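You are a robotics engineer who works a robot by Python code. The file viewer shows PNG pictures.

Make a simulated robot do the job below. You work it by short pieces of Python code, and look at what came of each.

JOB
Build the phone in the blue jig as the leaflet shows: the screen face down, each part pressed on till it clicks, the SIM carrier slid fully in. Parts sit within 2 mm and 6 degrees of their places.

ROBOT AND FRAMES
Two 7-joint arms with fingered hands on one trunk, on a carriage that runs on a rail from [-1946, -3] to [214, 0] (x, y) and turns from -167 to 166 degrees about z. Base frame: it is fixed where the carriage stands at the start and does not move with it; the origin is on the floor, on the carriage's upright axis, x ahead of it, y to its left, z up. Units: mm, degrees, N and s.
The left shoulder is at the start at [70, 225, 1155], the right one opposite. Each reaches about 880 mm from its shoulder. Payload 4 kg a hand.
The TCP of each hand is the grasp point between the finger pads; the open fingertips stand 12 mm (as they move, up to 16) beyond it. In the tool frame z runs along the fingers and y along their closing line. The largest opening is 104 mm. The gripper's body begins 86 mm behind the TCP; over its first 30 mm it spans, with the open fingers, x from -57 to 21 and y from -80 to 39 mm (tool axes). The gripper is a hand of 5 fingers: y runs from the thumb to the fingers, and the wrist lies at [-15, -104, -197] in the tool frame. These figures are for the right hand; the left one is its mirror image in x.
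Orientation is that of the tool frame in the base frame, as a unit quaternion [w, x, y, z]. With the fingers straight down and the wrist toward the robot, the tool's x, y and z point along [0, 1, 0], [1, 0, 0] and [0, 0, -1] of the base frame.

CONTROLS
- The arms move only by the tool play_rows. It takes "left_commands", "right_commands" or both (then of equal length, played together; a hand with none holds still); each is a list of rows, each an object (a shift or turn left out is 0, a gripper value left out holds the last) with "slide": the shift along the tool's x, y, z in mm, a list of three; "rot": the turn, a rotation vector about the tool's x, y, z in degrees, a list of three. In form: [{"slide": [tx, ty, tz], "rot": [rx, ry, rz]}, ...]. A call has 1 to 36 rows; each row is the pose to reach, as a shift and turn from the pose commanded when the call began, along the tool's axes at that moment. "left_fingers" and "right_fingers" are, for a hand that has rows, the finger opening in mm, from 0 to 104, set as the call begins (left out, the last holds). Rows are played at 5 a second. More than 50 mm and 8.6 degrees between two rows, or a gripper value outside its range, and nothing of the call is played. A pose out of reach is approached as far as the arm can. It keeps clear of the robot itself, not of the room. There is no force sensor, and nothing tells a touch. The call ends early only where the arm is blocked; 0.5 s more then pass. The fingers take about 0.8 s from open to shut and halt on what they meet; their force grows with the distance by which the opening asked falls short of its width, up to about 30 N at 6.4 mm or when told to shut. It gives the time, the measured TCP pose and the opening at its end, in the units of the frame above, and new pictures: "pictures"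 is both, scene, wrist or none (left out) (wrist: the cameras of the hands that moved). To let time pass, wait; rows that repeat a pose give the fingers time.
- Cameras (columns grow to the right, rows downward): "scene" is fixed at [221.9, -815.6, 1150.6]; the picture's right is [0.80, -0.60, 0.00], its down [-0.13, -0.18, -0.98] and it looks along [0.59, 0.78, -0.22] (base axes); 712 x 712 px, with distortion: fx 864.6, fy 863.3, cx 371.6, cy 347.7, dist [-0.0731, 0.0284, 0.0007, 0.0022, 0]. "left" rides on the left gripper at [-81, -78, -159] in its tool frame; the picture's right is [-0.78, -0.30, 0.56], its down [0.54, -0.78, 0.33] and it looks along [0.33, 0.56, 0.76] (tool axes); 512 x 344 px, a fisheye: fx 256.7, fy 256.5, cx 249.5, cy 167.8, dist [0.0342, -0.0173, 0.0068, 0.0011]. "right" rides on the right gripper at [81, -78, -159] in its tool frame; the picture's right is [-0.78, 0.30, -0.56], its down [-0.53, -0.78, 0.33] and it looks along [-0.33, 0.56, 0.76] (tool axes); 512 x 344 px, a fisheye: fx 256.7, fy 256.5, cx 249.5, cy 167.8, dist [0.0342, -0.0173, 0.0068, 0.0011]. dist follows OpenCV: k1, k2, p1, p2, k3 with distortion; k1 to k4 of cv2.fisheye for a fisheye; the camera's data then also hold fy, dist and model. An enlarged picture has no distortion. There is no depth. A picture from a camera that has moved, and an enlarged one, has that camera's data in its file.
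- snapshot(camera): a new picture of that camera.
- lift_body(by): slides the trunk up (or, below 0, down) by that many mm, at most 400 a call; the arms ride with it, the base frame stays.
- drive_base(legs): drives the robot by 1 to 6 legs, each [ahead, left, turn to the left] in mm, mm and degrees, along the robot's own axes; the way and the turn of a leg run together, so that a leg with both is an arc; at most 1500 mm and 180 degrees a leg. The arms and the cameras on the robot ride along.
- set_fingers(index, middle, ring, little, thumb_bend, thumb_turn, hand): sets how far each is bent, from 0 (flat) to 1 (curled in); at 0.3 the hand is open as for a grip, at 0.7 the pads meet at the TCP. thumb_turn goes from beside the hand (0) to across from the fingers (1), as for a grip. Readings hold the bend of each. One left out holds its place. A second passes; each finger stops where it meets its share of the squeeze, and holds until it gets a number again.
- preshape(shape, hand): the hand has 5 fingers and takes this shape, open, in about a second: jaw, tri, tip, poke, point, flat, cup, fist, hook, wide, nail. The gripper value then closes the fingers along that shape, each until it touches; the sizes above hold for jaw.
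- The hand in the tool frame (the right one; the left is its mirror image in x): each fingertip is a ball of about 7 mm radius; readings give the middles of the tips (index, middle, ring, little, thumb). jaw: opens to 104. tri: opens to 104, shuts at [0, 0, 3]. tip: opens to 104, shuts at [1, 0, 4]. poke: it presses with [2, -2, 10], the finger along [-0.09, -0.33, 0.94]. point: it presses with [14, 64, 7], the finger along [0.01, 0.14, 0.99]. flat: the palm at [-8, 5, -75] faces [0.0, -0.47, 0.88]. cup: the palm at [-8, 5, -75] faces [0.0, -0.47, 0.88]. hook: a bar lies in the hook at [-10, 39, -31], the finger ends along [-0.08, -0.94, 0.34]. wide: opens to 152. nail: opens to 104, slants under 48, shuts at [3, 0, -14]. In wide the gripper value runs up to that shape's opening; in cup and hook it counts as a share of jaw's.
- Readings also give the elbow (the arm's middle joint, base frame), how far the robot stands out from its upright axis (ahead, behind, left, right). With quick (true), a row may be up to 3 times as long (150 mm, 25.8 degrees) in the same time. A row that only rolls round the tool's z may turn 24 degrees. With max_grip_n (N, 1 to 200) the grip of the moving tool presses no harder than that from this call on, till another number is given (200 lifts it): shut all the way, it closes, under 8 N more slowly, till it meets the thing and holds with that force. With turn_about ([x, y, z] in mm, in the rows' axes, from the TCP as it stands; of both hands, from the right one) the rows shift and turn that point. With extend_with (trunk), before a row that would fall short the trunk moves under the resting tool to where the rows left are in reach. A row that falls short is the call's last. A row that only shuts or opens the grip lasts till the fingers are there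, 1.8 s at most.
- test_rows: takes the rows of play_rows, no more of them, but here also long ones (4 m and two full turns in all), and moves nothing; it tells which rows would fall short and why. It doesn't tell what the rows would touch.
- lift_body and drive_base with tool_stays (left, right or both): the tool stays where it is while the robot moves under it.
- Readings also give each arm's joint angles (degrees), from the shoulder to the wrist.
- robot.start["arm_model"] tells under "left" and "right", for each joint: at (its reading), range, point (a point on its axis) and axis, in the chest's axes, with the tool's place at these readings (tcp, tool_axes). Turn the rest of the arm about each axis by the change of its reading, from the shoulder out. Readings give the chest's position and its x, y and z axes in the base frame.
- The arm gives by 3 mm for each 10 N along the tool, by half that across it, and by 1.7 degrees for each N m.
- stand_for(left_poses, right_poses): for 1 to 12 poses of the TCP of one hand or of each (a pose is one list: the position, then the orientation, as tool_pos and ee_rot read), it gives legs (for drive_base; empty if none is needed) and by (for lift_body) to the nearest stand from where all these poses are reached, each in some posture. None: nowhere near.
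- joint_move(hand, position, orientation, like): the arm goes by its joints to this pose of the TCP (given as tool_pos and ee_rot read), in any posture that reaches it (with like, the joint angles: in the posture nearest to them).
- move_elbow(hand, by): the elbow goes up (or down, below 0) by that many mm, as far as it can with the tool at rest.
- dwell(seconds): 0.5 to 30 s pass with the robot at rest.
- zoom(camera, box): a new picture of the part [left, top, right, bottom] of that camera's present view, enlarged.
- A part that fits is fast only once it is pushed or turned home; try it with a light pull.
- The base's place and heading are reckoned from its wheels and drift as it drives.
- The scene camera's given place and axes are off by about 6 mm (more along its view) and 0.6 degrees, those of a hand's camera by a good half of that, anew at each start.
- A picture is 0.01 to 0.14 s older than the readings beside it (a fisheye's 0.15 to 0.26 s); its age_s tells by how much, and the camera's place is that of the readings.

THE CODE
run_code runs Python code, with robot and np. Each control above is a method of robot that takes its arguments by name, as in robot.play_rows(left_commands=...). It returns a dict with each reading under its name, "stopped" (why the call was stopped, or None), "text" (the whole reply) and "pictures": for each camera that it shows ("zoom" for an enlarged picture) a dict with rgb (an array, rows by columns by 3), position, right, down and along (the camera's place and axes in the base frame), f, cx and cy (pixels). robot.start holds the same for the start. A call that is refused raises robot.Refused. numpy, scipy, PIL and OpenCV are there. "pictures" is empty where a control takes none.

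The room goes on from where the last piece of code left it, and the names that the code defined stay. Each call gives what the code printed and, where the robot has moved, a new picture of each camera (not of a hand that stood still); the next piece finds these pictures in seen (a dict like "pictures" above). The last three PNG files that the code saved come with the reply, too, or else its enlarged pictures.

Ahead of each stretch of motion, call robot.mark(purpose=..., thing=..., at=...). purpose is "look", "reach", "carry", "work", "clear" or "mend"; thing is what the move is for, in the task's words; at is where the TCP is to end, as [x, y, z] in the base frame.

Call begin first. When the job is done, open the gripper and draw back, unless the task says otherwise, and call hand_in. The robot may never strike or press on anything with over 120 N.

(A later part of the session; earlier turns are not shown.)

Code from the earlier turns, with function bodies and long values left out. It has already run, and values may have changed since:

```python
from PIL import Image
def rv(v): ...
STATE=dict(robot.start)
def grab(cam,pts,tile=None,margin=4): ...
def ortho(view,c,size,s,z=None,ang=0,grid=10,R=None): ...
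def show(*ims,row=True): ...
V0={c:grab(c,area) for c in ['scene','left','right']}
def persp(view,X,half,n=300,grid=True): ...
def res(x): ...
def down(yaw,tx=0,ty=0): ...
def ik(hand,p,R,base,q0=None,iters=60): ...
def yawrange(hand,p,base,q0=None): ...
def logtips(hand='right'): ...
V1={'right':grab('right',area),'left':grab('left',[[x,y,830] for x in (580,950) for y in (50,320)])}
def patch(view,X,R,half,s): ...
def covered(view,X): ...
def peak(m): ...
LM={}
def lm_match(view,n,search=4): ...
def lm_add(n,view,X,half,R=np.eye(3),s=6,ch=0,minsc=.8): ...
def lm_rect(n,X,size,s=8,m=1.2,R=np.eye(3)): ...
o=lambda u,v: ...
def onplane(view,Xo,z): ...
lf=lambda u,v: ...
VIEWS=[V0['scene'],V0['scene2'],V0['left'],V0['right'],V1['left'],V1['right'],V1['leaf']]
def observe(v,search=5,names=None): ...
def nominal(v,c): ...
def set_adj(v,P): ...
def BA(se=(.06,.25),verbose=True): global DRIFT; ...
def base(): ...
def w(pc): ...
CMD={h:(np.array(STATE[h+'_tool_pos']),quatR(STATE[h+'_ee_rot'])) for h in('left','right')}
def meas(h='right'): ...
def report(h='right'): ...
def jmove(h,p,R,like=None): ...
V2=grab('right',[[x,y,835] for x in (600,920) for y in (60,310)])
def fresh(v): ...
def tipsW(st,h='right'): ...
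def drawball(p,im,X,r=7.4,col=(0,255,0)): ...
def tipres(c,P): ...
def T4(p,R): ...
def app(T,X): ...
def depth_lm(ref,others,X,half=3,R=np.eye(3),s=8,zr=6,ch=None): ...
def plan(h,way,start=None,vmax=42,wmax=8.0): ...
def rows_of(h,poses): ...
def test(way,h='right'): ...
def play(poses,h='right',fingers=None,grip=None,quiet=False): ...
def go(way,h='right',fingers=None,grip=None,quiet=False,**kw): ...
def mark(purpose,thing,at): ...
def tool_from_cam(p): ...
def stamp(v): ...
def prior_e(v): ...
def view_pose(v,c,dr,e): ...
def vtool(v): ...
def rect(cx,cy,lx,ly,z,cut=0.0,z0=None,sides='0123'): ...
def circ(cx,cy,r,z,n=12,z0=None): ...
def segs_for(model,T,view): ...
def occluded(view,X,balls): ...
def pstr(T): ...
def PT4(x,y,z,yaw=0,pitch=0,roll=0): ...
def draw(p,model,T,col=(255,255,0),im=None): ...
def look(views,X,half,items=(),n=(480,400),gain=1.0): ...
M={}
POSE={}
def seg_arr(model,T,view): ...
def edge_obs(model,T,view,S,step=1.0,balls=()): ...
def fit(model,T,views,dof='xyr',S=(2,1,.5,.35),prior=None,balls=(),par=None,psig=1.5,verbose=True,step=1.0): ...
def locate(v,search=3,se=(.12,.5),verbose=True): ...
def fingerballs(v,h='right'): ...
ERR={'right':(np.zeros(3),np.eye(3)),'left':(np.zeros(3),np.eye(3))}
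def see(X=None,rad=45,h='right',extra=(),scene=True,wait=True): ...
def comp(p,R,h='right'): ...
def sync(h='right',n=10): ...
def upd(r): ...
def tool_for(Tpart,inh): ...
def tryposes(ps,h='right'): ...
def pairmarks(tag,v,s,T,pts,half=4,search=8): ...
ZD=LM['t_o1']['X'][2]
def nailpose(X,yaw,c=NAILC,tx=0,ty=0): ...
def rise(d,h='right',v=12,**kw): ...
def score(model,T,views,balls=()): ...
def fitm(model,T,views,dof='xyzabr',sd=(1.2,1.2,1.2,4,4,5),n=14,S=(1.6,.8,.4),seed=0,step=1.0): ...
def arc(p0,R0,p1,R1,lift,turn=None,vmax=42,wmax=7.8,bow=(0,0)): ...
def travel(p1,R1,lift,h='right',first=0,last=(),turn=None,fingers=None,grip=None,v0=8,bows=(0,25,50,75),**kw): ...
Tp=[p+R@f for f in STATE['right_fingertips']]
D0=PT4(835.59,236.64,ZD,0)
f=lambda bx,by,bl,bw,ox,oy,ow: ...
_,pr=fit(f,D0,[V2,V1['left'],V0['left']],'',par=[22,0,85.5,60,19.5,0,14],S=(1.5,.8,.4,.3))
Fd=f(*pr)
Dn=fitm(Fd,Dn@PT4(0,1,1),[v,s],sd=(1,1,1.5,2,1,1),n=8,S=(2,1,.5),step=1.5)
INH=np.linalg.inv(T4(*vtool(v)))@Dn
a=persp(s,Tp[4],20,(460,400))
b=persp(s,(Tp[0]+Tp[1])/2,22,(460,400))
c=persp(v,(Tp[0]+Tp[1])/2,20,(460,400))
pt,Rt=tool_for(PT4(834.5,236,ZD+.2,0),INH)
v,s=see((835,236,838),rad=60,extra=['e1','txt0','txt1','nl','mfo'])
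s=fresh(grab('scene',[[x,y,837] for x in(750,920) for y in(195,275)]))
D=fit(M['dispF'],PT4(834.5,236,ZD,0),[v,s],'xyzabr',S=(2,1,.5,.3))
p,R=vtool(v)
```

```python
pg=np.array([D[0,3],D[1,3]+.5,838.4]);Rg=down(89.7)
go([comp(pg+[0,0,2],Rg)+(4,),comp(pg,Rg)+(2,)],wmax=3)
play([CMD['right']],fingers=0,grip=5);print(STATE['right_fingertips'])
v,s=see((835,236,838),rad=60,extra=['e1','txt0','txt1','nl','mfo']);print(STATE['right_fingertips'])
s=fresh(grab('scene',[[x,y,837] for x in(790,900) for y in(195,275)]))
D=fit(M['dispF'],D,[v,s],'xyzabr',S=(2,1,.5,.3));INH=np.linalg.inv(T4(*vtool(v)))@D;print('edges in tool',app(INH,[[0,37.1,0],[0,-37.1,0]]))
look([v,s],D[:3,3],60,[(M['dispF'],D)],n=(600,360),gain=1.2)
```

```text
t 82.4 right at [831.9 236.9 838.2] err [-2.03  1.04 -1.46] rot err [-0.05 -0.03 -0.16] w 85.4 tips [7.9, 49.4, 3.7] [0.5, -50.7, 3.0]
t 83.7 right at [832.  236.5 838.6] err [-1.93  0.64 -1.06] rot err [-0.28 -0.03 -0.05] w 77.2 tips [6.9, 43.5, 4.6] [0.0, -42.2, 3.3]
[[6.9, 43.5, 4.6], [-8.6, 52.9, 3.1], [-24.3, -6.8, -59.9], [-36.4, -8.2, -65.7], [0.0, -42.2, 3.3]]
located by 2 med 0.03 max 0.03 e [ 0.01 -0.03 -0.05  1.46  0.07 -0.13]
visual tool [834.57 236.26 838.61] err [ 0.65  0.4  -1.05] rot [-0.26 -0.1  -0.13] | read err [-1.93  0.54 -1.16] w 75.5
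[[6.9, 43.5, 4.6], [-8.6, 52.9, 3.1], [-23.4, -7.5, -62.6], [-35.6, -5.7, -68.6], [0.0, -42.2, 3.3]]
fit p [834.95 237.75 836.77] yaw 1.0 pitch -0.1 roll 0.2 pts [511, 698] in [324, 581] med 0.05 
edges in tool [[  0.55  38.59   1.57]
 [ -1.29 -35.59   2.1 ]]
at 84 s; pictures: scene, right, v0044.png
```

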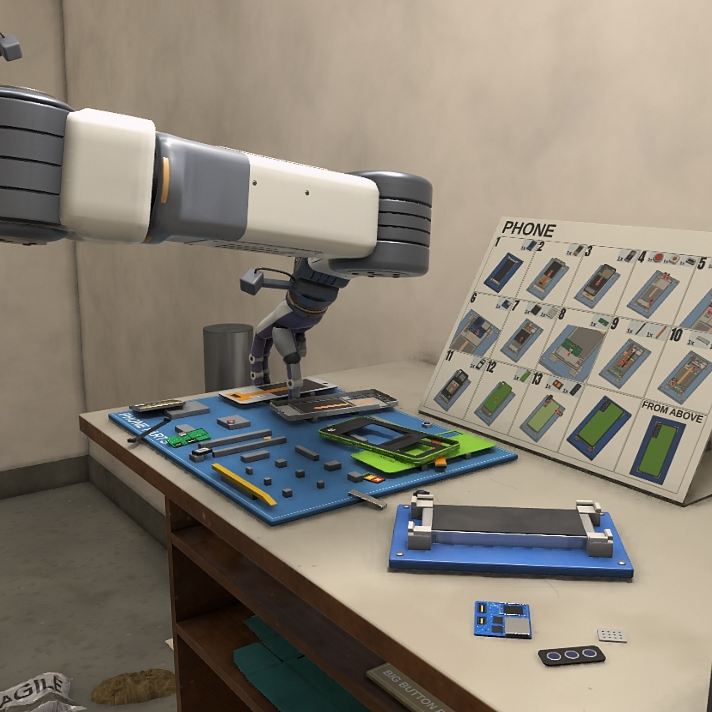

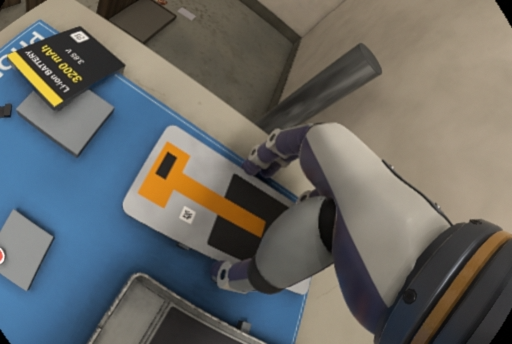

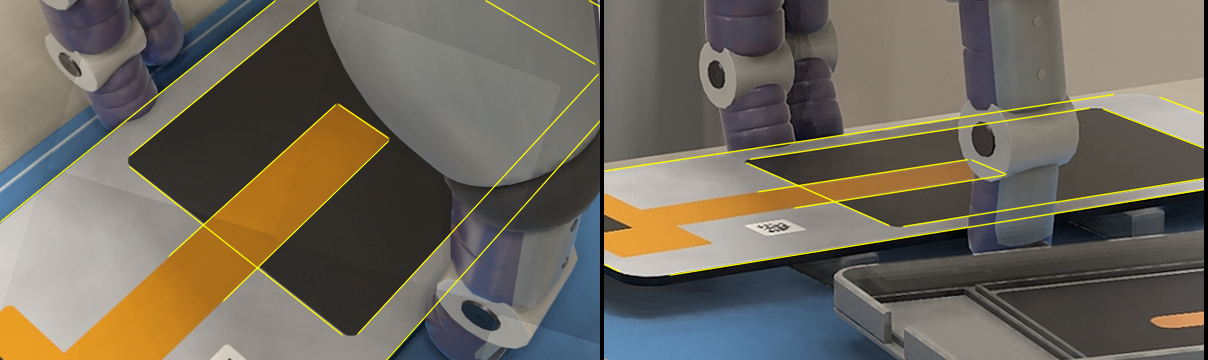

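```python
mark('carry','screen, face down into the jig',(751,-305,851))
rise(2,v=1);print(STATE['right_grip_width'],STATE['right_fingertips'])
rise(16,v=6);print(STATE['right_grip_width'],STATE['right_fingertips'])
v,s=see((835,236,856),rad=60,extra=['e1','txt0','txt1','nl','mfo'],scene=False);print(STATE['right_fingertips'])
s=fresh(grab('scene',[[x,y,855] for x in(790,900) for y in(195,275)]))
Dn=fitm(M['dispF'],T4(*vtool(v))@INH,[v,s],sd=(1,1.5,1,1,1,1),n=5,S=(2,1,.5),step=2);INH=np.linalg.inv(T4(*vtool(v)))@Dn;print('edges in tool',app(INH,[[0,37.1,0],[0,-37.1,0]]),pstr(INH))
look([v,s],Dn[:3,3],60,[(M['dispF'],Dn)],n=(600,360),gain=1.2)
```

```text
73.0 [[6.9, 43.5, 4.6], [-9.8, 48.3, 4.1], [-25.4, -5.0, -63.7], [-36.6, -6.0, -68.6], [1.4, -41.5, 3.1]]
72.7 [[6.9, 43.5, 4.6], [-9.8, 48.3, 4.1], [-25.4, -5.0, -63.7], [-36.6, -6.0, -68.6], [1.4, -41.5, 3.1]]
located by 3 med 0.05 max 0.07 e [-0.01 -0.07 -0.01  0.89  0.39 -0.35]
visual tool [834.22 236.29 856.68] err [ 0.29  0.43 -0.98] rot [-0.17 -0.18 -0.24] | read err [-0.43  0.64 -0.86] w 72.4
[[6.9, 43.5, 4.6], [-9.8, 48.3, 4.1], [-25.4, -5.0, -63.7], [-36.6, -6.0, -68.6], [-0.4, -41.8, 2.4]]
scores [335, 300, 294, 292, 291]
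fit p [833.54 238.29 852.90] yaw -1.0 pitch 0.3 roll -0.5 pts [108, 143] in [77, 71] med 0.08 
edges in tool [[  0.42  39.09   4.05]
 [  0.98 -35.1    3.5 ]] p [0.70 2.00 3.77] yaw -179.6 pitch -0.4 roll 179.6
at 87 s; pictures: scene, right, v0045.png
```

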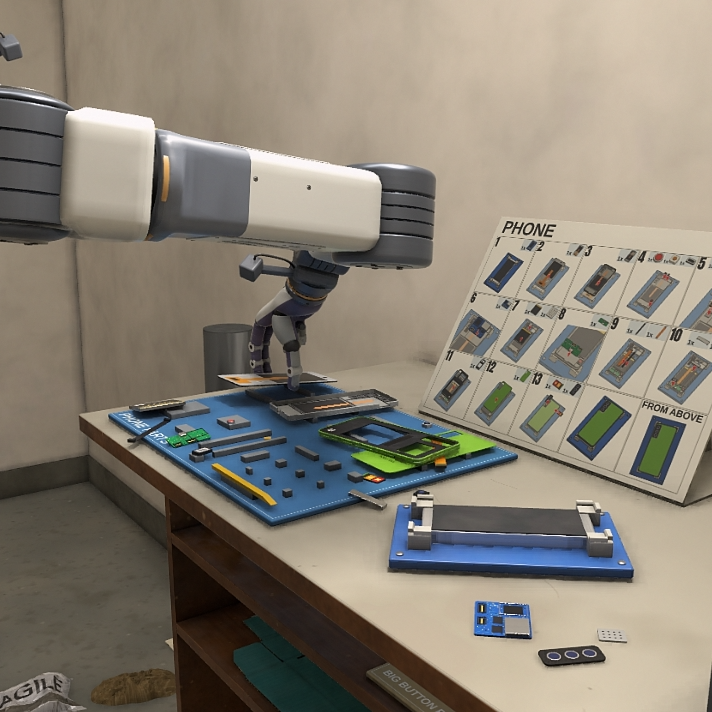

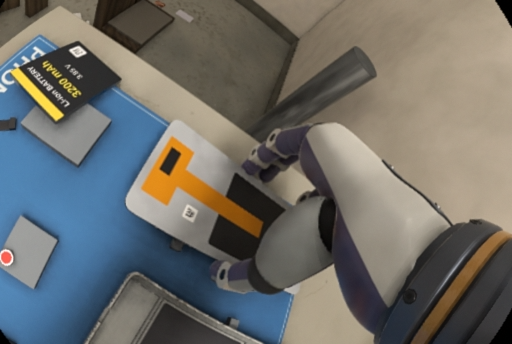

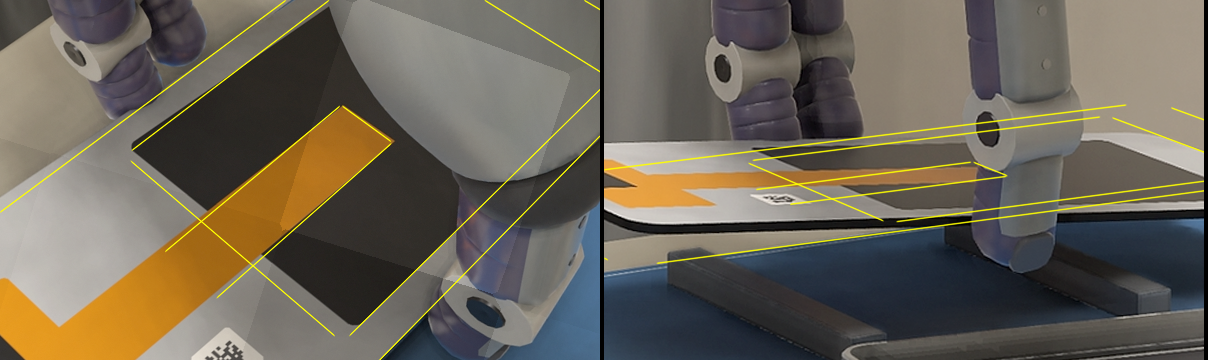

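```python
Dn=fitm(M['dispF'],PT4(834,238,855,0,7,0),[v,s],sd=(1,1.5,1,1,1.5,1),n=8,S=(2,1,.5),step=2);INH=np.linalg.inv(T4(*vtool(v)))@Dn;print('edges in tool',app(INH,[[0,37.1,0],[0,-37.1,0]]),pstr(INH))
look([v,s],Dn[:3,3],70,[(M['dispF'],Dn)],n=(600,300),gain=1.2);print(STATE['right_bend'])
```

```text
scores [964, 964, 964, 964, 964]
fit p [834.50 238.12 853.66] yaw 0.3 pitch 5.9 roll -0.1 pts [239, 336] in [193, 304] med 0.05 
edges in tool [[  0.29  38.93   3.01]
 [ -0.81 -35.26   3.02]] p [-0.26 1.83 3.01] yaw 179.2 pitch -5.9 roll -180.0
[0.43, 0.38, 1.0, 1.0, 0.43, 0.99]
at 87 s; pictures: v0046.png
```

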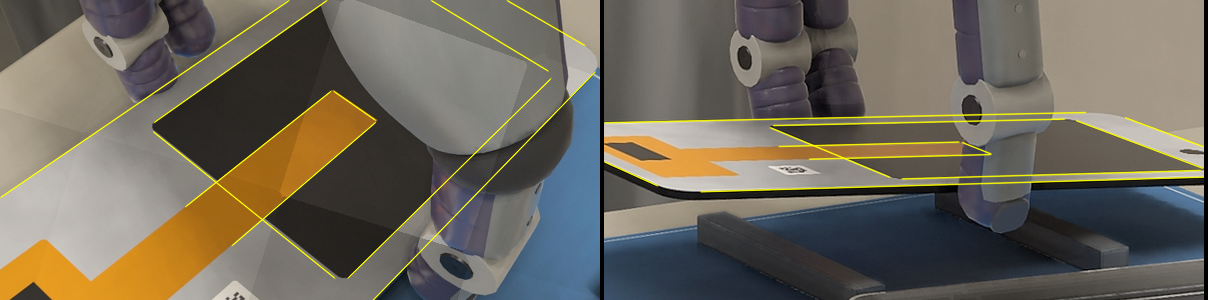

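```python
def quickdisp(T):
    v=locate(stamp(grab('right',[T[:3,3]+[a,b,0] for a in(-50,40) for b in(-38,38)])),verbose=False);v['balls']=fingerballs(v)
    s=fresh(grab('scene',[T[:3,3]+[a,b,0] for a in(-45,60) for b in(-38,38)]))
    T=fitm(M['dispF'],T,[v,s],sd=(.5,.7,1,1,2,1),n=4,S=(2,1,.5),step=2);I=np.linalg.inv(T4(*vtool(v)))@T;print('in hand',pstr(I),STATE['right_grip_width'],[STATE['right_fingertips'][i] for i in(0,1,4)],STATE['right_bend']);return T,I,v,s
upd(robot.set_fingers(middle=.46,hand='right'))
Dn,INH,v,s=quickdisp(Dn)
upd(robot.dwell(seconds=1.5))
Dn,INH,v,s=quickdisp(Dn)
look([v,s],Dn[:3,3],70,[(M['dispF'],Dn)],n=(600,300),gain=1.2)
```

```text
scores [911, 910, 830, 829]
fit p [834.32 237.39 853.54] yaw 0.2 pitch 6.9 roll -0.2 pts [226, 332] in [180, 268] med 0.05 
in hand p [-1.04 1.45 3.48] yaw 179.2 pitch -6.8 roll 179.9 70.4 [[8.6, 43.6, 4.6], [-11.7, 43.4, 4.2], [-0.4, -41.8, 2.4]] [0.42, 0.42, 1.0, 1.0, 0.43, 0.99]
scores [919, 917, 917, 916]
fit p [834.31 237.43 853.32] yaw 0.1 pitch 5.1 roll -0.7 pts [226, 337] in [180, 288] med 0.05 
in hand p [-0.98 1.54 3.70] yaw 179.3 pitch -5.0 roll 179.4 70.4 [[8.6, 43.6, 4.6], [-11.7, 43.4, 4.2], [-0.4, -41.8, 2.4]] [0.42, 0.42, 1.0, 1.0, 0.43, 0.99]
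at 89 s; pictures: scene, v0047.png
```

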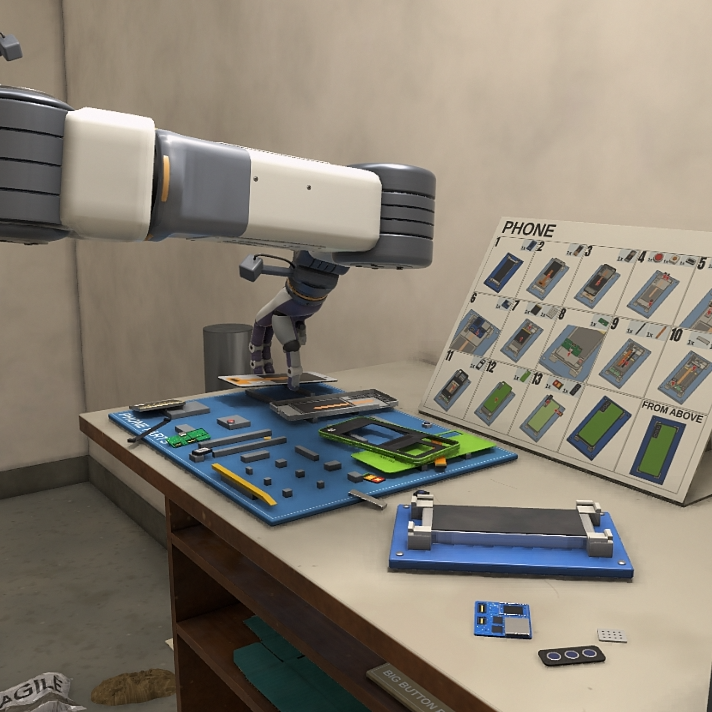

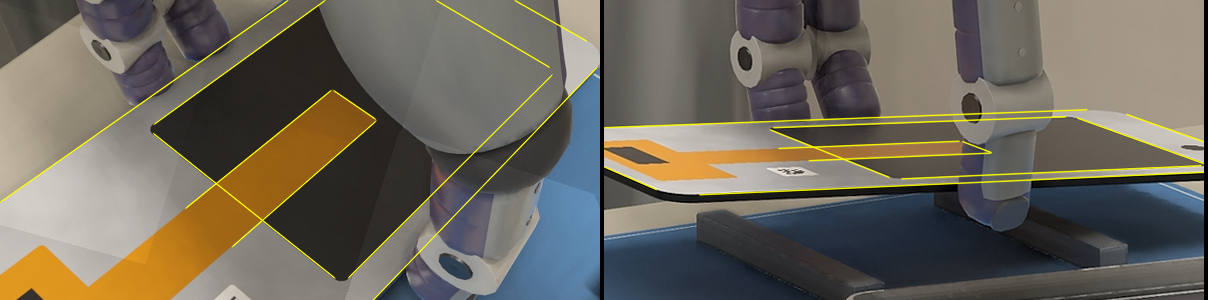

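```python
JIG=PT4(751.24,-304.73,845.13,-41.8)
INH0=T4(INH[:3,3],INH[:3,:3]@rv([0,-2.5,0]))
pt,Rt=tool_for(JIG@PT4(0,0,2.3+16),INH0);ERR['right']=(np.array([.5,-.5,0]),np.eye(3))
travel(*comp(pt,Rt),890,bows=(15,40))
JL=['s1','s2','s3','s4','LF','LA','L13','a3','b3','nr','c3','sim','fr']
v,s=see(JIG[:3,3]+[0,0,10],rad=70,extra=JL,scene=False);print(list(v['obs']))
s=fresh(grab('scene',[app(JIG,[a,b,c]) for a in(-88,88) for b in(-42,42) for c in(0,25)]))
Dn=fitm(M['dispF'],T4(*vtool(v))@INH0,[v,s],sd=(.5,.7,1,1,2,1),n=6,S=(2,1,.5),step=2);INH=np.linalg.inv(T4(*vtool(v)))@Dn;print('in hand',pstr(INH),STATE['right_grip_width']);print('in jig',pstr(np.linalg.inv(JIG)@Dn))
look([v,s],JIG[:3,3]+[0,0,8],100,[(M['dispF'],Dn),(M['pad'],JIG)],n=(700,440),gain=1.2)
```

```text
t 92.5 right at [ 749.1 -306.3  867.4] err [ 0.27 -1.68  0.33] rot err [-0.04  0.45  0.03] w 70.4 tips [8.6, 43.6, 4.6] [-0.4, -41.8, 2.4]
located by 18 med 0.06 max 0.40 e [ 0.05 -0.   -0.04 -0.22 -1.05 -0.37]
visual tool [ 748.19 -306.88  866.83] err [-0.64 -2.26 -0.24] rot [-0.19  0.34  0.07] | read err [ 0.27 -1.28  0.63] w 70.4
['a2', 'a3', 'b2', 'b3', 'c2', 'c3', 'nr', 'fr', 'sim', 'ald', 's1', 's2', 's3', 'L12', 'L13', 'LF', 'L8', 'tb1']
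scores [931, 928, 672, 385, 314]
fit p [749.93 -306.55 863.32] yaw -41.8 pitch 4.7 roll -0.7 pts [229, 310] in [208, 270] med 0.03 
in hand p [-0.92 1.41 3.56] yaw 179.4 pitch -7.1 roll 179.1 70.4
in jig p [0.24 -2.23 18.19] yaw 0.0 pitch 4.7 roll -0.7
at 93 s; pictures: scene, right, v0048.png
```

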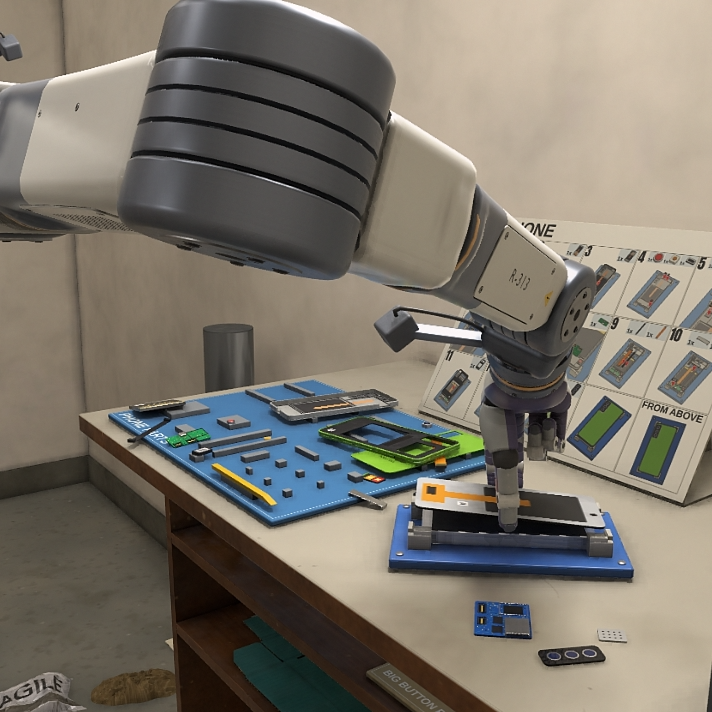

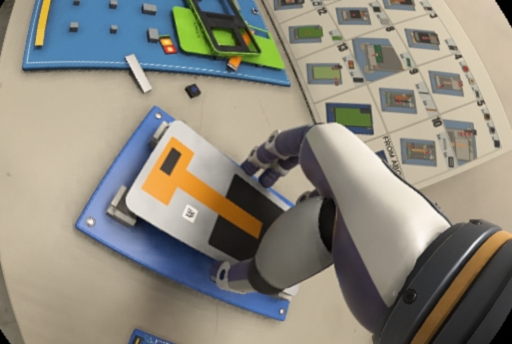

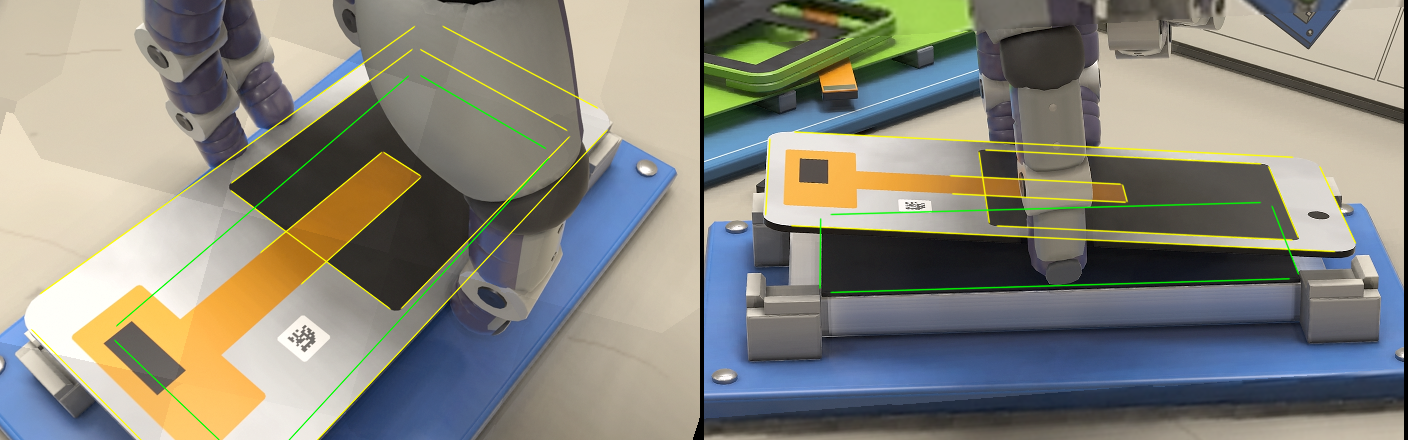

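```python
VIEWS.append(v)
def shifted(Tnow,Twant,h='right'):
    T=Twant@np.linalg.inv(Tnow)@T4(*CMD[h]);return T[:3,3],T[:3,:3]
go([shifted(Dn,JIG@PT4(0,0,7.6))+(5,)],wmax=2.5)
v,s=see(JIG[:3,3]+[0,0,10],rad=60,extra=JL,scene=False)
s=fresh(grab('scene',[app(JIG,[a,b,c]) for a in(-88,88) for b in(-42,42) for c in(0,12)]))
Dn=fitm(M['dispF'],T4(*vtool(v))@INH,[v,s],sd=(.5,.7,1,1,2,1),n=4,S=(2,1,.5),step=2);INH=np.linalg.inv(T4(*vtool(v)))@Dn;print('in hand',pstr(INH),STATE['right_grip_width']);print('in jig',pstr(np.linalg.inv(JIG)@Dn))
```

```text
t 94.1 right at [ 750.4 -303.3  857.2] err [ 0.52 -0.67  0.9 ] rot err [ 0.07 -0.15  0.13] w 70.4 tips [8.6, 43.6, 4.6] [-0.4, -41.8, 2.4]
located by 21 med 0.05 max 0.36 e [-0.03  0.01 -0.02 -0.54 -0.54 -0.92]
visual tool [ 749.33 -303.71  855.84] err [-0.55 -1.08 -0.46] rot [-0.03  0.03  0.21] | read err [ 0.22 -0.67  0.6 ] w 70.4
scores [942, 942, 942, 942]
fit p [751.44 -303.53 852.31] yaw -41.6 pitch 0.1 roll 0.3 pts [227, 315] in [208, 281] med 0.03 
in hand p [-0.98 1.47 3.71] yaw 179.4 pitch -7.3 roll 179.1 70.4
in jig p [-0.65 1.02 7.18] yaw 0.2 pitch 0.1 roll 0.3
at 95 s; pictures: scene, right, 780_zoom.png, 781_zoom.png, 782_zoom.png
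```

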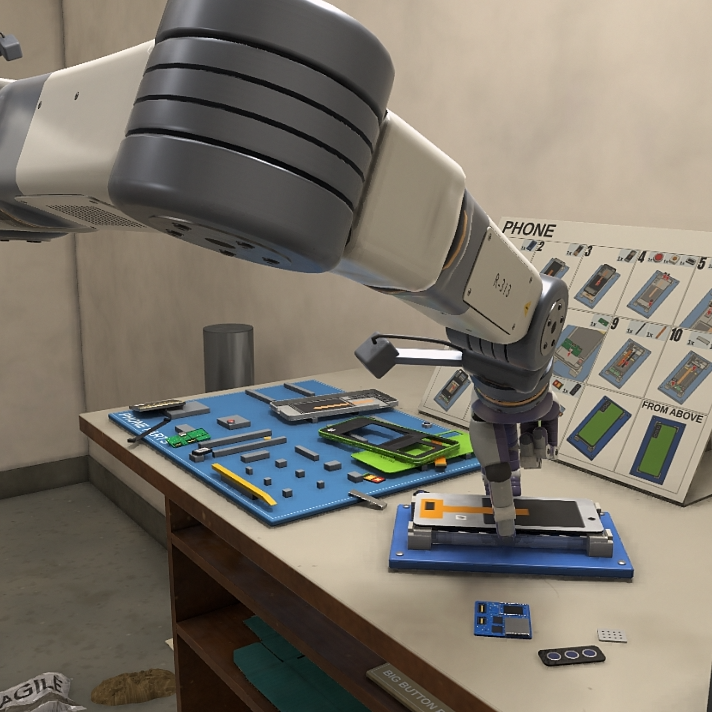

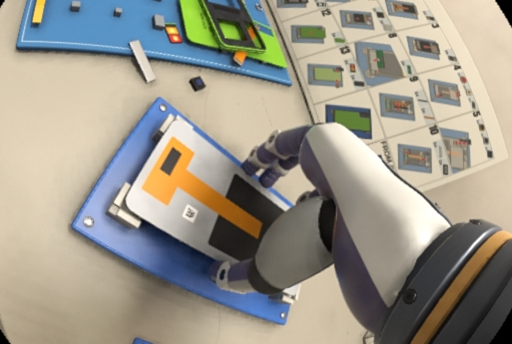

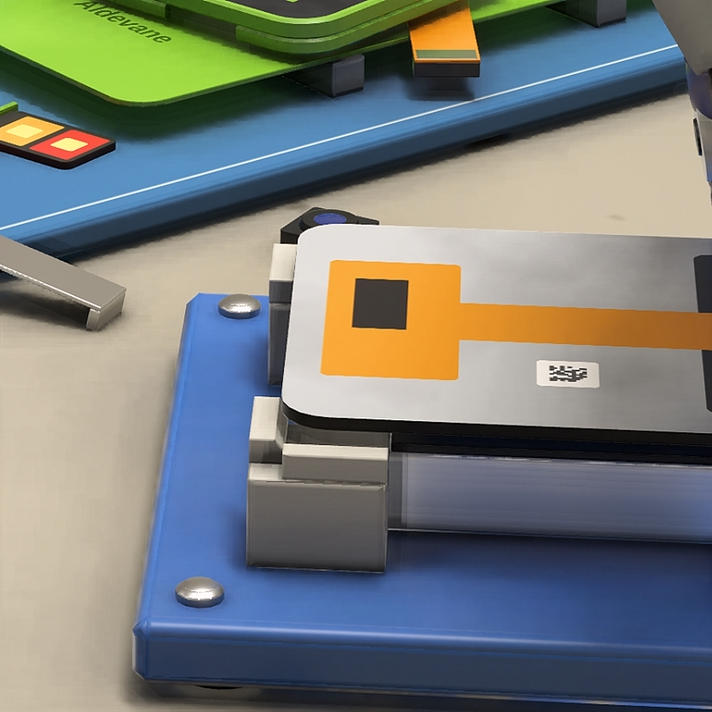

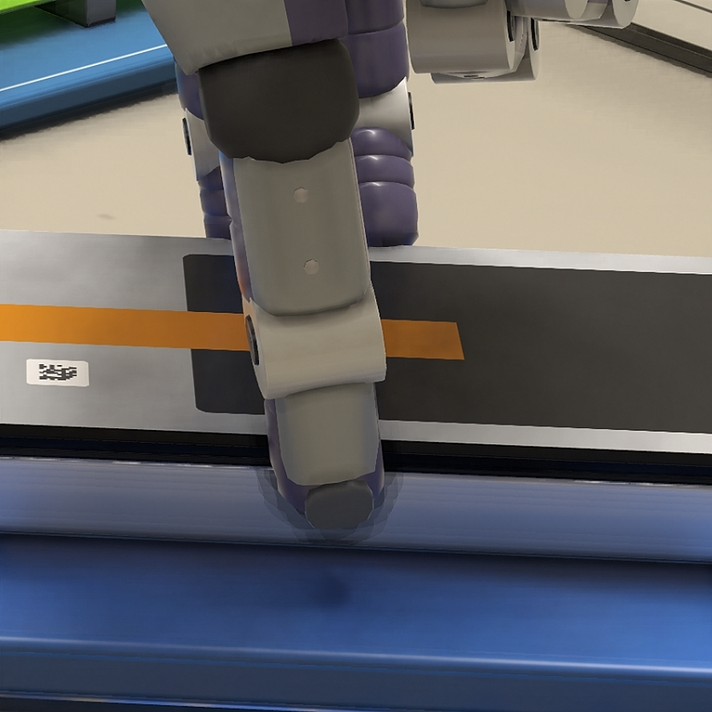

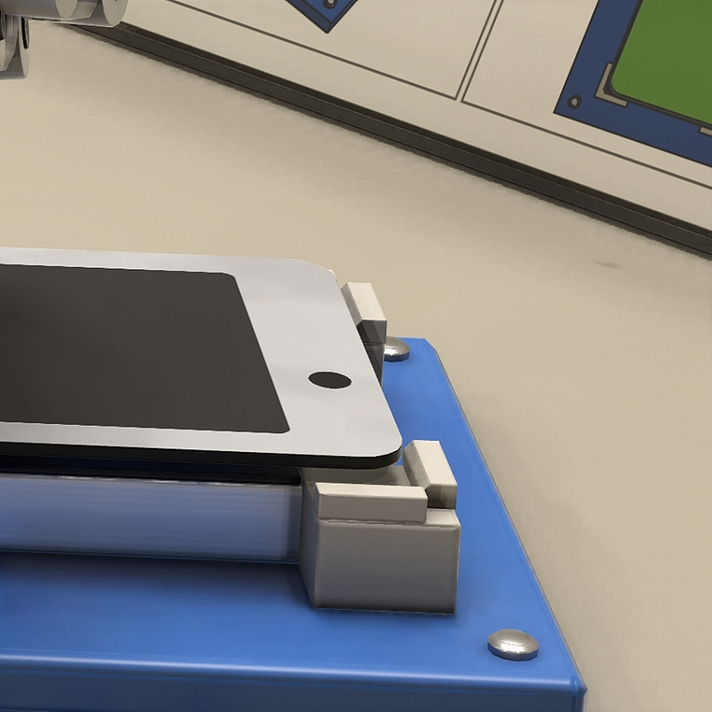

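```python
def nopic(): Image.fromarray(np.zeros((8,8,3),np.uint8)).save('blank.png')
go([shifted(Dn,JIG@PT4(0,0,6.6))+(1.5,),shifted(Dn,JIG@PT4(0,0,2.0))+(1.6,)])
v,s=see(JIG[:3,3]+[0,0,5],rad=60,extra=JL,scene=False)
s=fresh(grab('scene',[app(JIG,[a,b,c]) for a in(-88,88) for b in(-42,42) for c in(0,8)]))
Dn=fitm(M['dispF'],T4(*vtool(v))@INH,[v,s],sd=(.5,.7,1,1,2,1),n=4,S=(2,1,.5),step=2);print('in jig',pstr(np.linalg.inv(JIG)@Dn))
look([s],JIG[:3,3],100,[],n=(1200,300))
```

```text
t 95.9 right at [ 748.9 -303.2  851.1] err [-0.8   0.61 -0.02] rot err [-0.13  0.26 -0.12] w 70.4 tips [8.6, 43.6, 4.6] [-0.4, -41.8, 2.4]
located by 22 med 0.07 max 1.75 e [-0.05 -0.11  0.04  0.12 -0.89 -0.51]
visual tool [ 749.34 -304.88  850.36] err [-0.36 -1.07 -0.76] rot [-0.14  0.18 -0.08] | read err [-0.8   0.51  0.08] w 70.4
scores [919, 919, 918, 918]
fit p [751.55 -304.82 847.09] yaw -41.8 pitch 0.0 roll 0.1 pts [223, 301] in [199, 278] med 0.02 
in jig p [0.29 0.14 1.96] yaw 0.0 pitch 0.0 roll 0.1
at 96 s; pictures: scene, right, v0049.png
```

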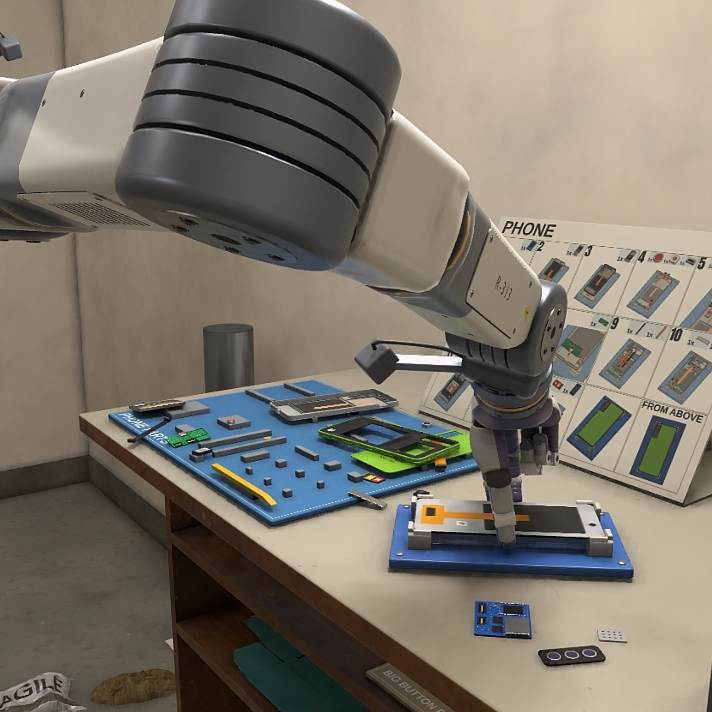

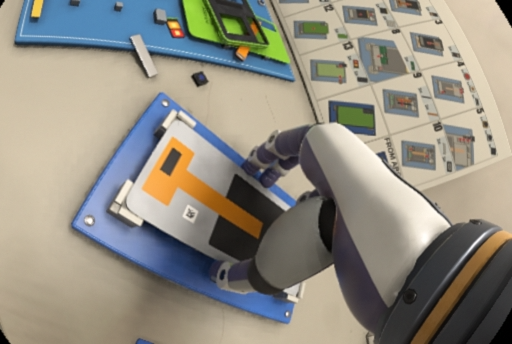

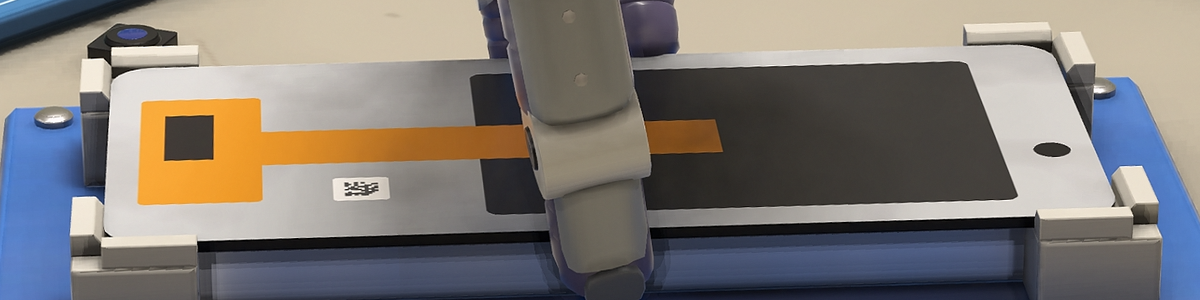

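```python
mark('work','screen, press home in the jig',(751,-305,854))
play([CMD['right']]*2,fingers=86,quiet=True)
pp,Rp=comp([751.3,-304.8,864],down(48.2));go([(pp,Rp,8)],quiet=True,wmax=4)
play([CMD['right']]*3,fingers=24,grip=200);print(STATE['right_fingertips'])
go([(pp-[0,0,5],Rp,5),(pp-[0,0,10.5],Rp,2)]);print(STATE['right_fingertips'])
v,s=see(JIG[:3,3]+[0,0,5],rad=45,extra=JL,scene=False);print(STATE['right_fingertips'])
s=fresh(grab('scene',[app(JIG,[a,b,c]) for a in(-88,88) for b in(-42,42) for c in(0,18)]))
Dn=fit(M['dispF'],Dn,[v,s],'xyzabr',S=(1,.5,.3),step=2);print('in jig',pstr(np.linalg.inv(JIG)@Dn))
look([v,s],JIG[:3,3]+[0,0,8],40,[],n=(600,360))
```

```text
t 100.6 right at [ 750.6 -304.7  865.2] err [-1.06 -0.97  0.44] rot err [-0.03  0.14 -0.01] w 23.1 tips [8.5, 18.5, 4.1] [-0.2, -20.3, 2.7]
[[8.5, 18.5, 4.1], [-9.4, 18.8, 4.0], [-25.0, -7.4, -54.8], [-36.8, -7.5, -62.0], [-0.2, -20.3, 2.7]]
t 101.6 right at [ 750.8 -303.2  859.5] err [-0.86  0.53  5.24] rot err [-0.07  0.04 -0.12] w 23.3 tips [8.5, 18.5, 4.1] [-0.2, -20.3, 2.7]
[[8.5, 18.5, 4.1], [-9.4, 18.8, 4.0], [-25.0, -7.4, -54.8], [-36.8, -7.5, -62.0], [-0.2, -20.3, 2.7]]
located by 18 med 0.05 max 1.28 e [-0.09 -0.06 -0.06  0.28 -0.99 -0.52]
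visual tool [ 750.99 -304.51  859.2 ] err [-0.67 -0.78  4.94] rot [-0.18  0.1  -0.09] | read err [-1.06  0.53  5.14] w 23.6
[[8.5, 18.5, 4.1], [-9.4, 18.8, 4.0], [-25.0, -7.4, -54.8], [-36.8, -7.5, -62.0], [-0.2, -20.3, 2.7]]
fit p [751.65 -304.63 847.10] yaw -41.8 pitch -0.0 roll 0.0 pts [240, 322] in [205, 284] med 0.03 
in jig p [0.24 0.35 1.97] yaw -0.0 pitch -0.0 roll 0.0
at 102 s; pictures: scene, right, v0050.png
```

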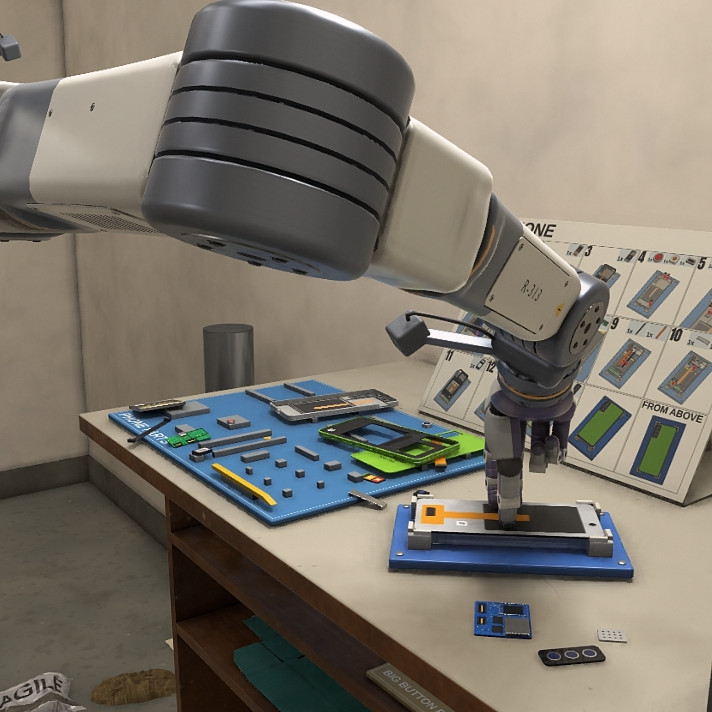

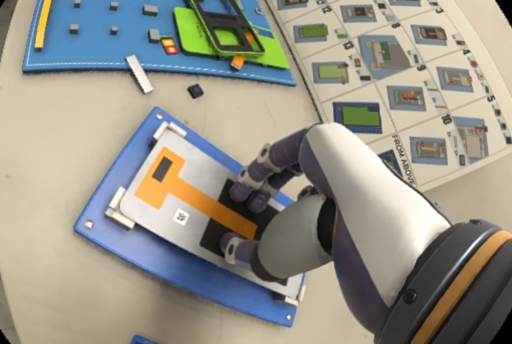

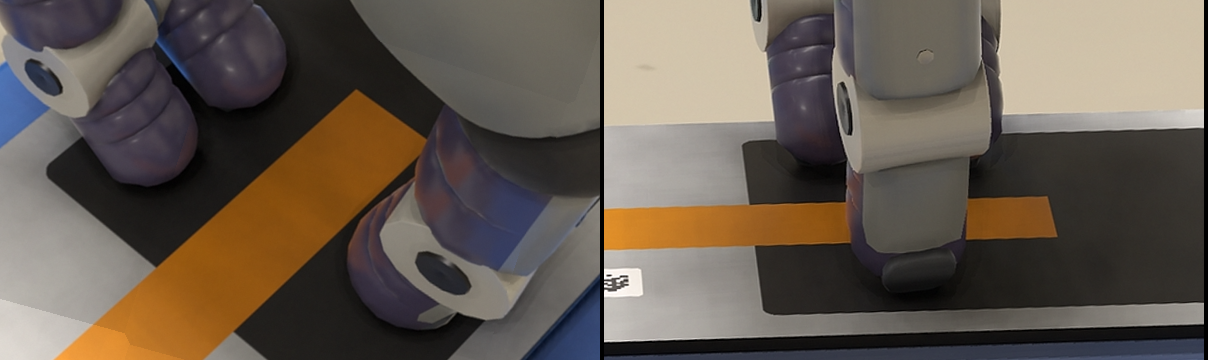

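```python
POSE['disp']=Dn;PH=PT4(Dn[0,3],Dn[1,3],Dn[2,3],-41.8)
vm=[V1['right'],V0['left'],V1['left'],V2,V0['scene']]
f=lambda ox,oy,ol,ow,bx,by,bl,bw:rect(ox,oy,ol,ow,0,3,sides='13')+rect(bx,by,bl,bw,0,2)
for X in[(911,114,837),(824,128,837),(872,123,837)]: print(depth_lm(V1['right'],[V0['left'],V1['left']],X,half=5,zr=4))
MF=PT4(856.5,124.3,836.6,-8)
show(ortho(V1['right'],MF[:3,3],(90,175),5.2,ang=-8,z=836.6),ortho(V0['left'],MF[:3,3],(90,175),5.2,ang=-8,z=836.6))
show(persp(V0['scene'],(850,110,838),95,(1400,300))['rgb'])
```

```text
(array([911.73, 114.53, 835.4 ]), 0.97)
(array([824.38, 128.5 , 835.6 ]), 1.0)
(array([872.48, 123.45, 835.7 ]), 0.99)
at 102 s; pictures: v0051.png, v0052.png
```

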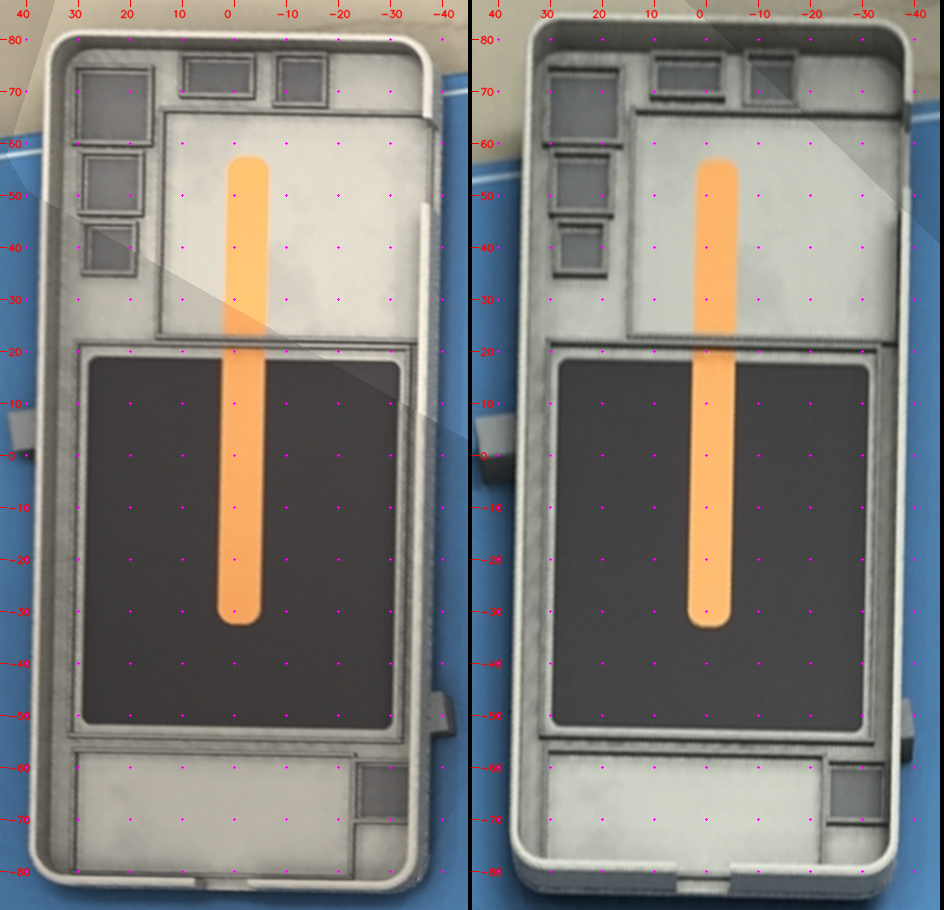

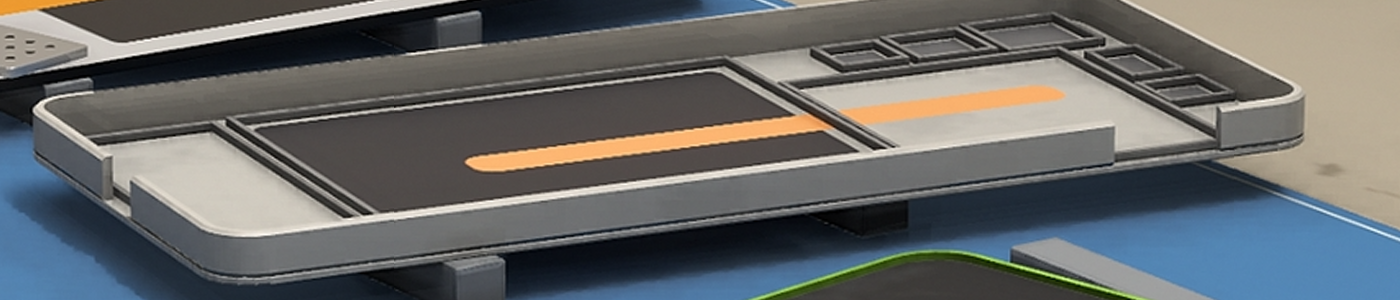

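```python
f=lambda L,W,h,bx,by,bl,bw,ox,oy,ow:rect(0,0,L,W,h,12,z0=-1.25,sides='012')+rect(-10,0,110,W,h,0,z0=-1.25,sides='3')+rect(0,0,L-2.6,W-2.6,h,12,sides='01')+rect(-10,0,110,W-2.6,h,0,sides='3')+rect(bx,by,bl,bw,0,2)+rect(ox,oy,90,ow,0,4,sides='13')
MF,pr=fit(f,PT4(854.6,124.1,835.5,-9.2),vm,'xyzr',par=[162,74,6,-15,-1.5,70.5,60,14,-1.5,8],S=(2,1.2,.7,.4,.3),step=1.5);M['mid']=f(*pr);MIDP=pr
look([V1['right'],V0['left'],V0['scene']],MF[:3,3],88,[(M['mid'],MF)],n=(480,440))
```

```text
fit p [854.28 123.64 835.53] yaw -9.1 pitch 0.0 roll 0.0 pts [667, 655, 683, 327, 618] in [568, 432, 449, 246, 548] med 0.06 [162.65  73.57   6.04 -14.44  -0.06  70.92  59.9   14.    -0.06   8.26]
at 102 s; pictures: v0053.png
```

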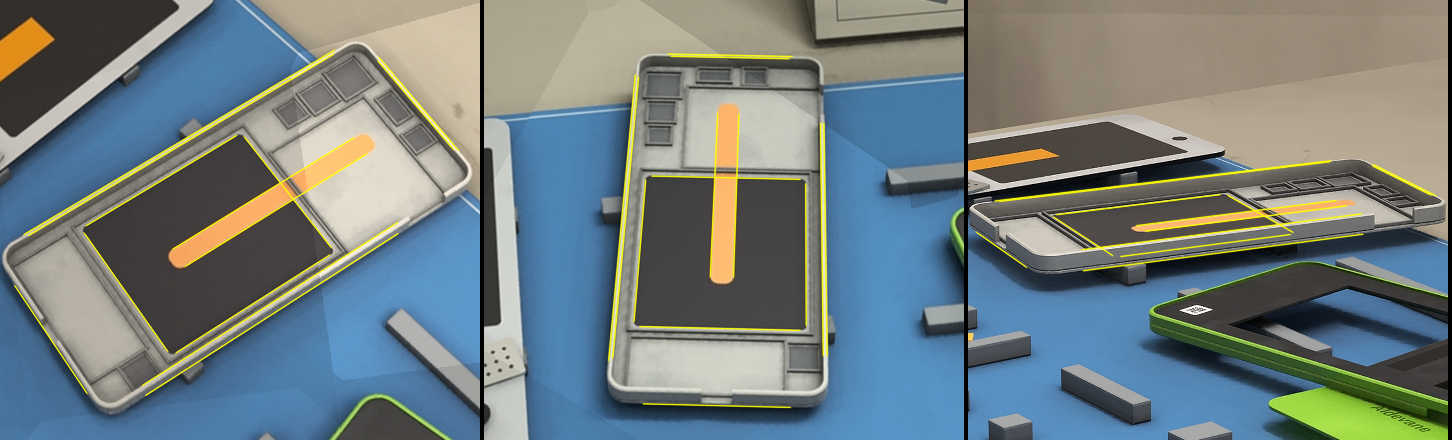

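```python
pg=app(MF,[-13.5,.4,6.2]);Rg=down(90-9.1)
mark('reach','mid frame',pg)
ERR['right']=(np.array([.3,-.5,-.3]),np.eye(3))
rise(9,v=9)
travel(*comp(pg+[0,0,22],Rg),905,fingers=86,bows=(0,25))
ML=['e1','txt0','txt1','txt3','mfo','d1','c1','a1','rqr']
v,s=see(MF[:3,3],rad=55,extra=ML,scene=False);print(list(v['obs']))
MF=fit(M['mid'],MF,[v],'xyr',S=(1,.5,.3),step=2)
pg=app(MF,[-13.5,.4,6.2])
go([comp(pg+[0,0,4],Rg)+(9,),comp(pg,Rg)+(4,)])
play([CMD['right']],fingers=0,grip=8);print(STATE['right_fingertips'])
mark('carry','mid frame onto the screen',app(PH,[-13.5,0,7]))
rise(18,v=7);LM['mfo']['gone']=True
v,s=see(MF[:3,3]+[0,0,18],rad=60,extra=ML,scene=False);print(STATE['right_fingertips'])
s=fresh(grab('scene',[app(MF,[a,b,20]) for a in(-82,82) for b in(-38,38)]))
Tn=fitm(M['mid'],T4([0,0,18],np.eye(3))@MF,[v,s],sd=(.5,1,1,1,2,1),n=6,S=(2,1,.5),step=2);INH=np.linalg.inv(T4(*vtool(v)))@Tn;print('in hand',pstr(INH))
look([v,s],Tn[:3,3],85,[(M['mid'],Tn)],n=(600,320),gain=1.2)
```

```text
t 105.7 right at [839.2 127.6 863.6] err [-1.51  0.93 -0.43] rot err [-0.11  0.12  0.04] w 86.1 tips [8.8, 48.8, 4.3] [-0.3, -51.0, 3.4]
located by 3 med 0.01 max 0.03 e [-0.03 -0.09  0.02  0.22 -0.35 -0.38]
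visual tool [838.78 126.43 863.09] err [-1.93 -0.24 -0.94] rot [-0.06 -0.05 -0.1 ] | read err [-1.51  0.93 -0.33] w 86.1
['e1', 'nl', 'txt1']
fit p [854.43 123.61 835.53] yaw -9.1 pitch 0.0 roll 0.0 pts [333] in [274] med 0.05 
t 107.2 right at [842.4 125.6 842.5] err [-0.69 -0.78 -0.17] rot err [-0.06  0.07 -0.17] w 86.1 tips [8.8, 48.8, 4.3] [-0.3, -51.0, 3.4]
t 109.0 right at [842.4 125.5 842.5] err [-0.69 -0.88 -0.17] rot err [-0.06  0.07 -0.17] w 69.0 tips [7.9, 41.3, 3.4] [0.0, -43.0, 3.0]
[[7.9, 41.3, 3.4], [-9.5, 40.6, 4.2], [-25.6, -7.2, -61.1], [-36.2, -7.3, -67.4], [0.0, -43.0, 3.0]]
located by 3 med 0.03 max 0.03 e [ 0.01 -0.03 -0.02  1.04  0.16 -0.03]
visual tool [843.16 125.63 859.97] err [ 0.06 -0.75 -0.69] rot [-0.1   0.01 -0.2 ] | read err [-1.19 -0.38 -0.57] w 69.0
[[9.3, 41.4, 4.5], [-9.5, 40.6, 4.2], [-24.6, -4.5, -64.7], [-37.1, -5.1, -70.4], [0.6, -43.4, 2.7]]
scores [1210, 1210, 1206, 1201, 657]
fit p [854.52 123.17 853.82] yaw -9.3 pitch 1.4 roll -0.0 pts [337, 409] in [275, 347] med 0.05 
in hand p [-11.62 -0.60 6.14] yaw -179.9 pitch -1.4 roll 180.0
at 111 s; pictures: scene, right, v0054.png
```

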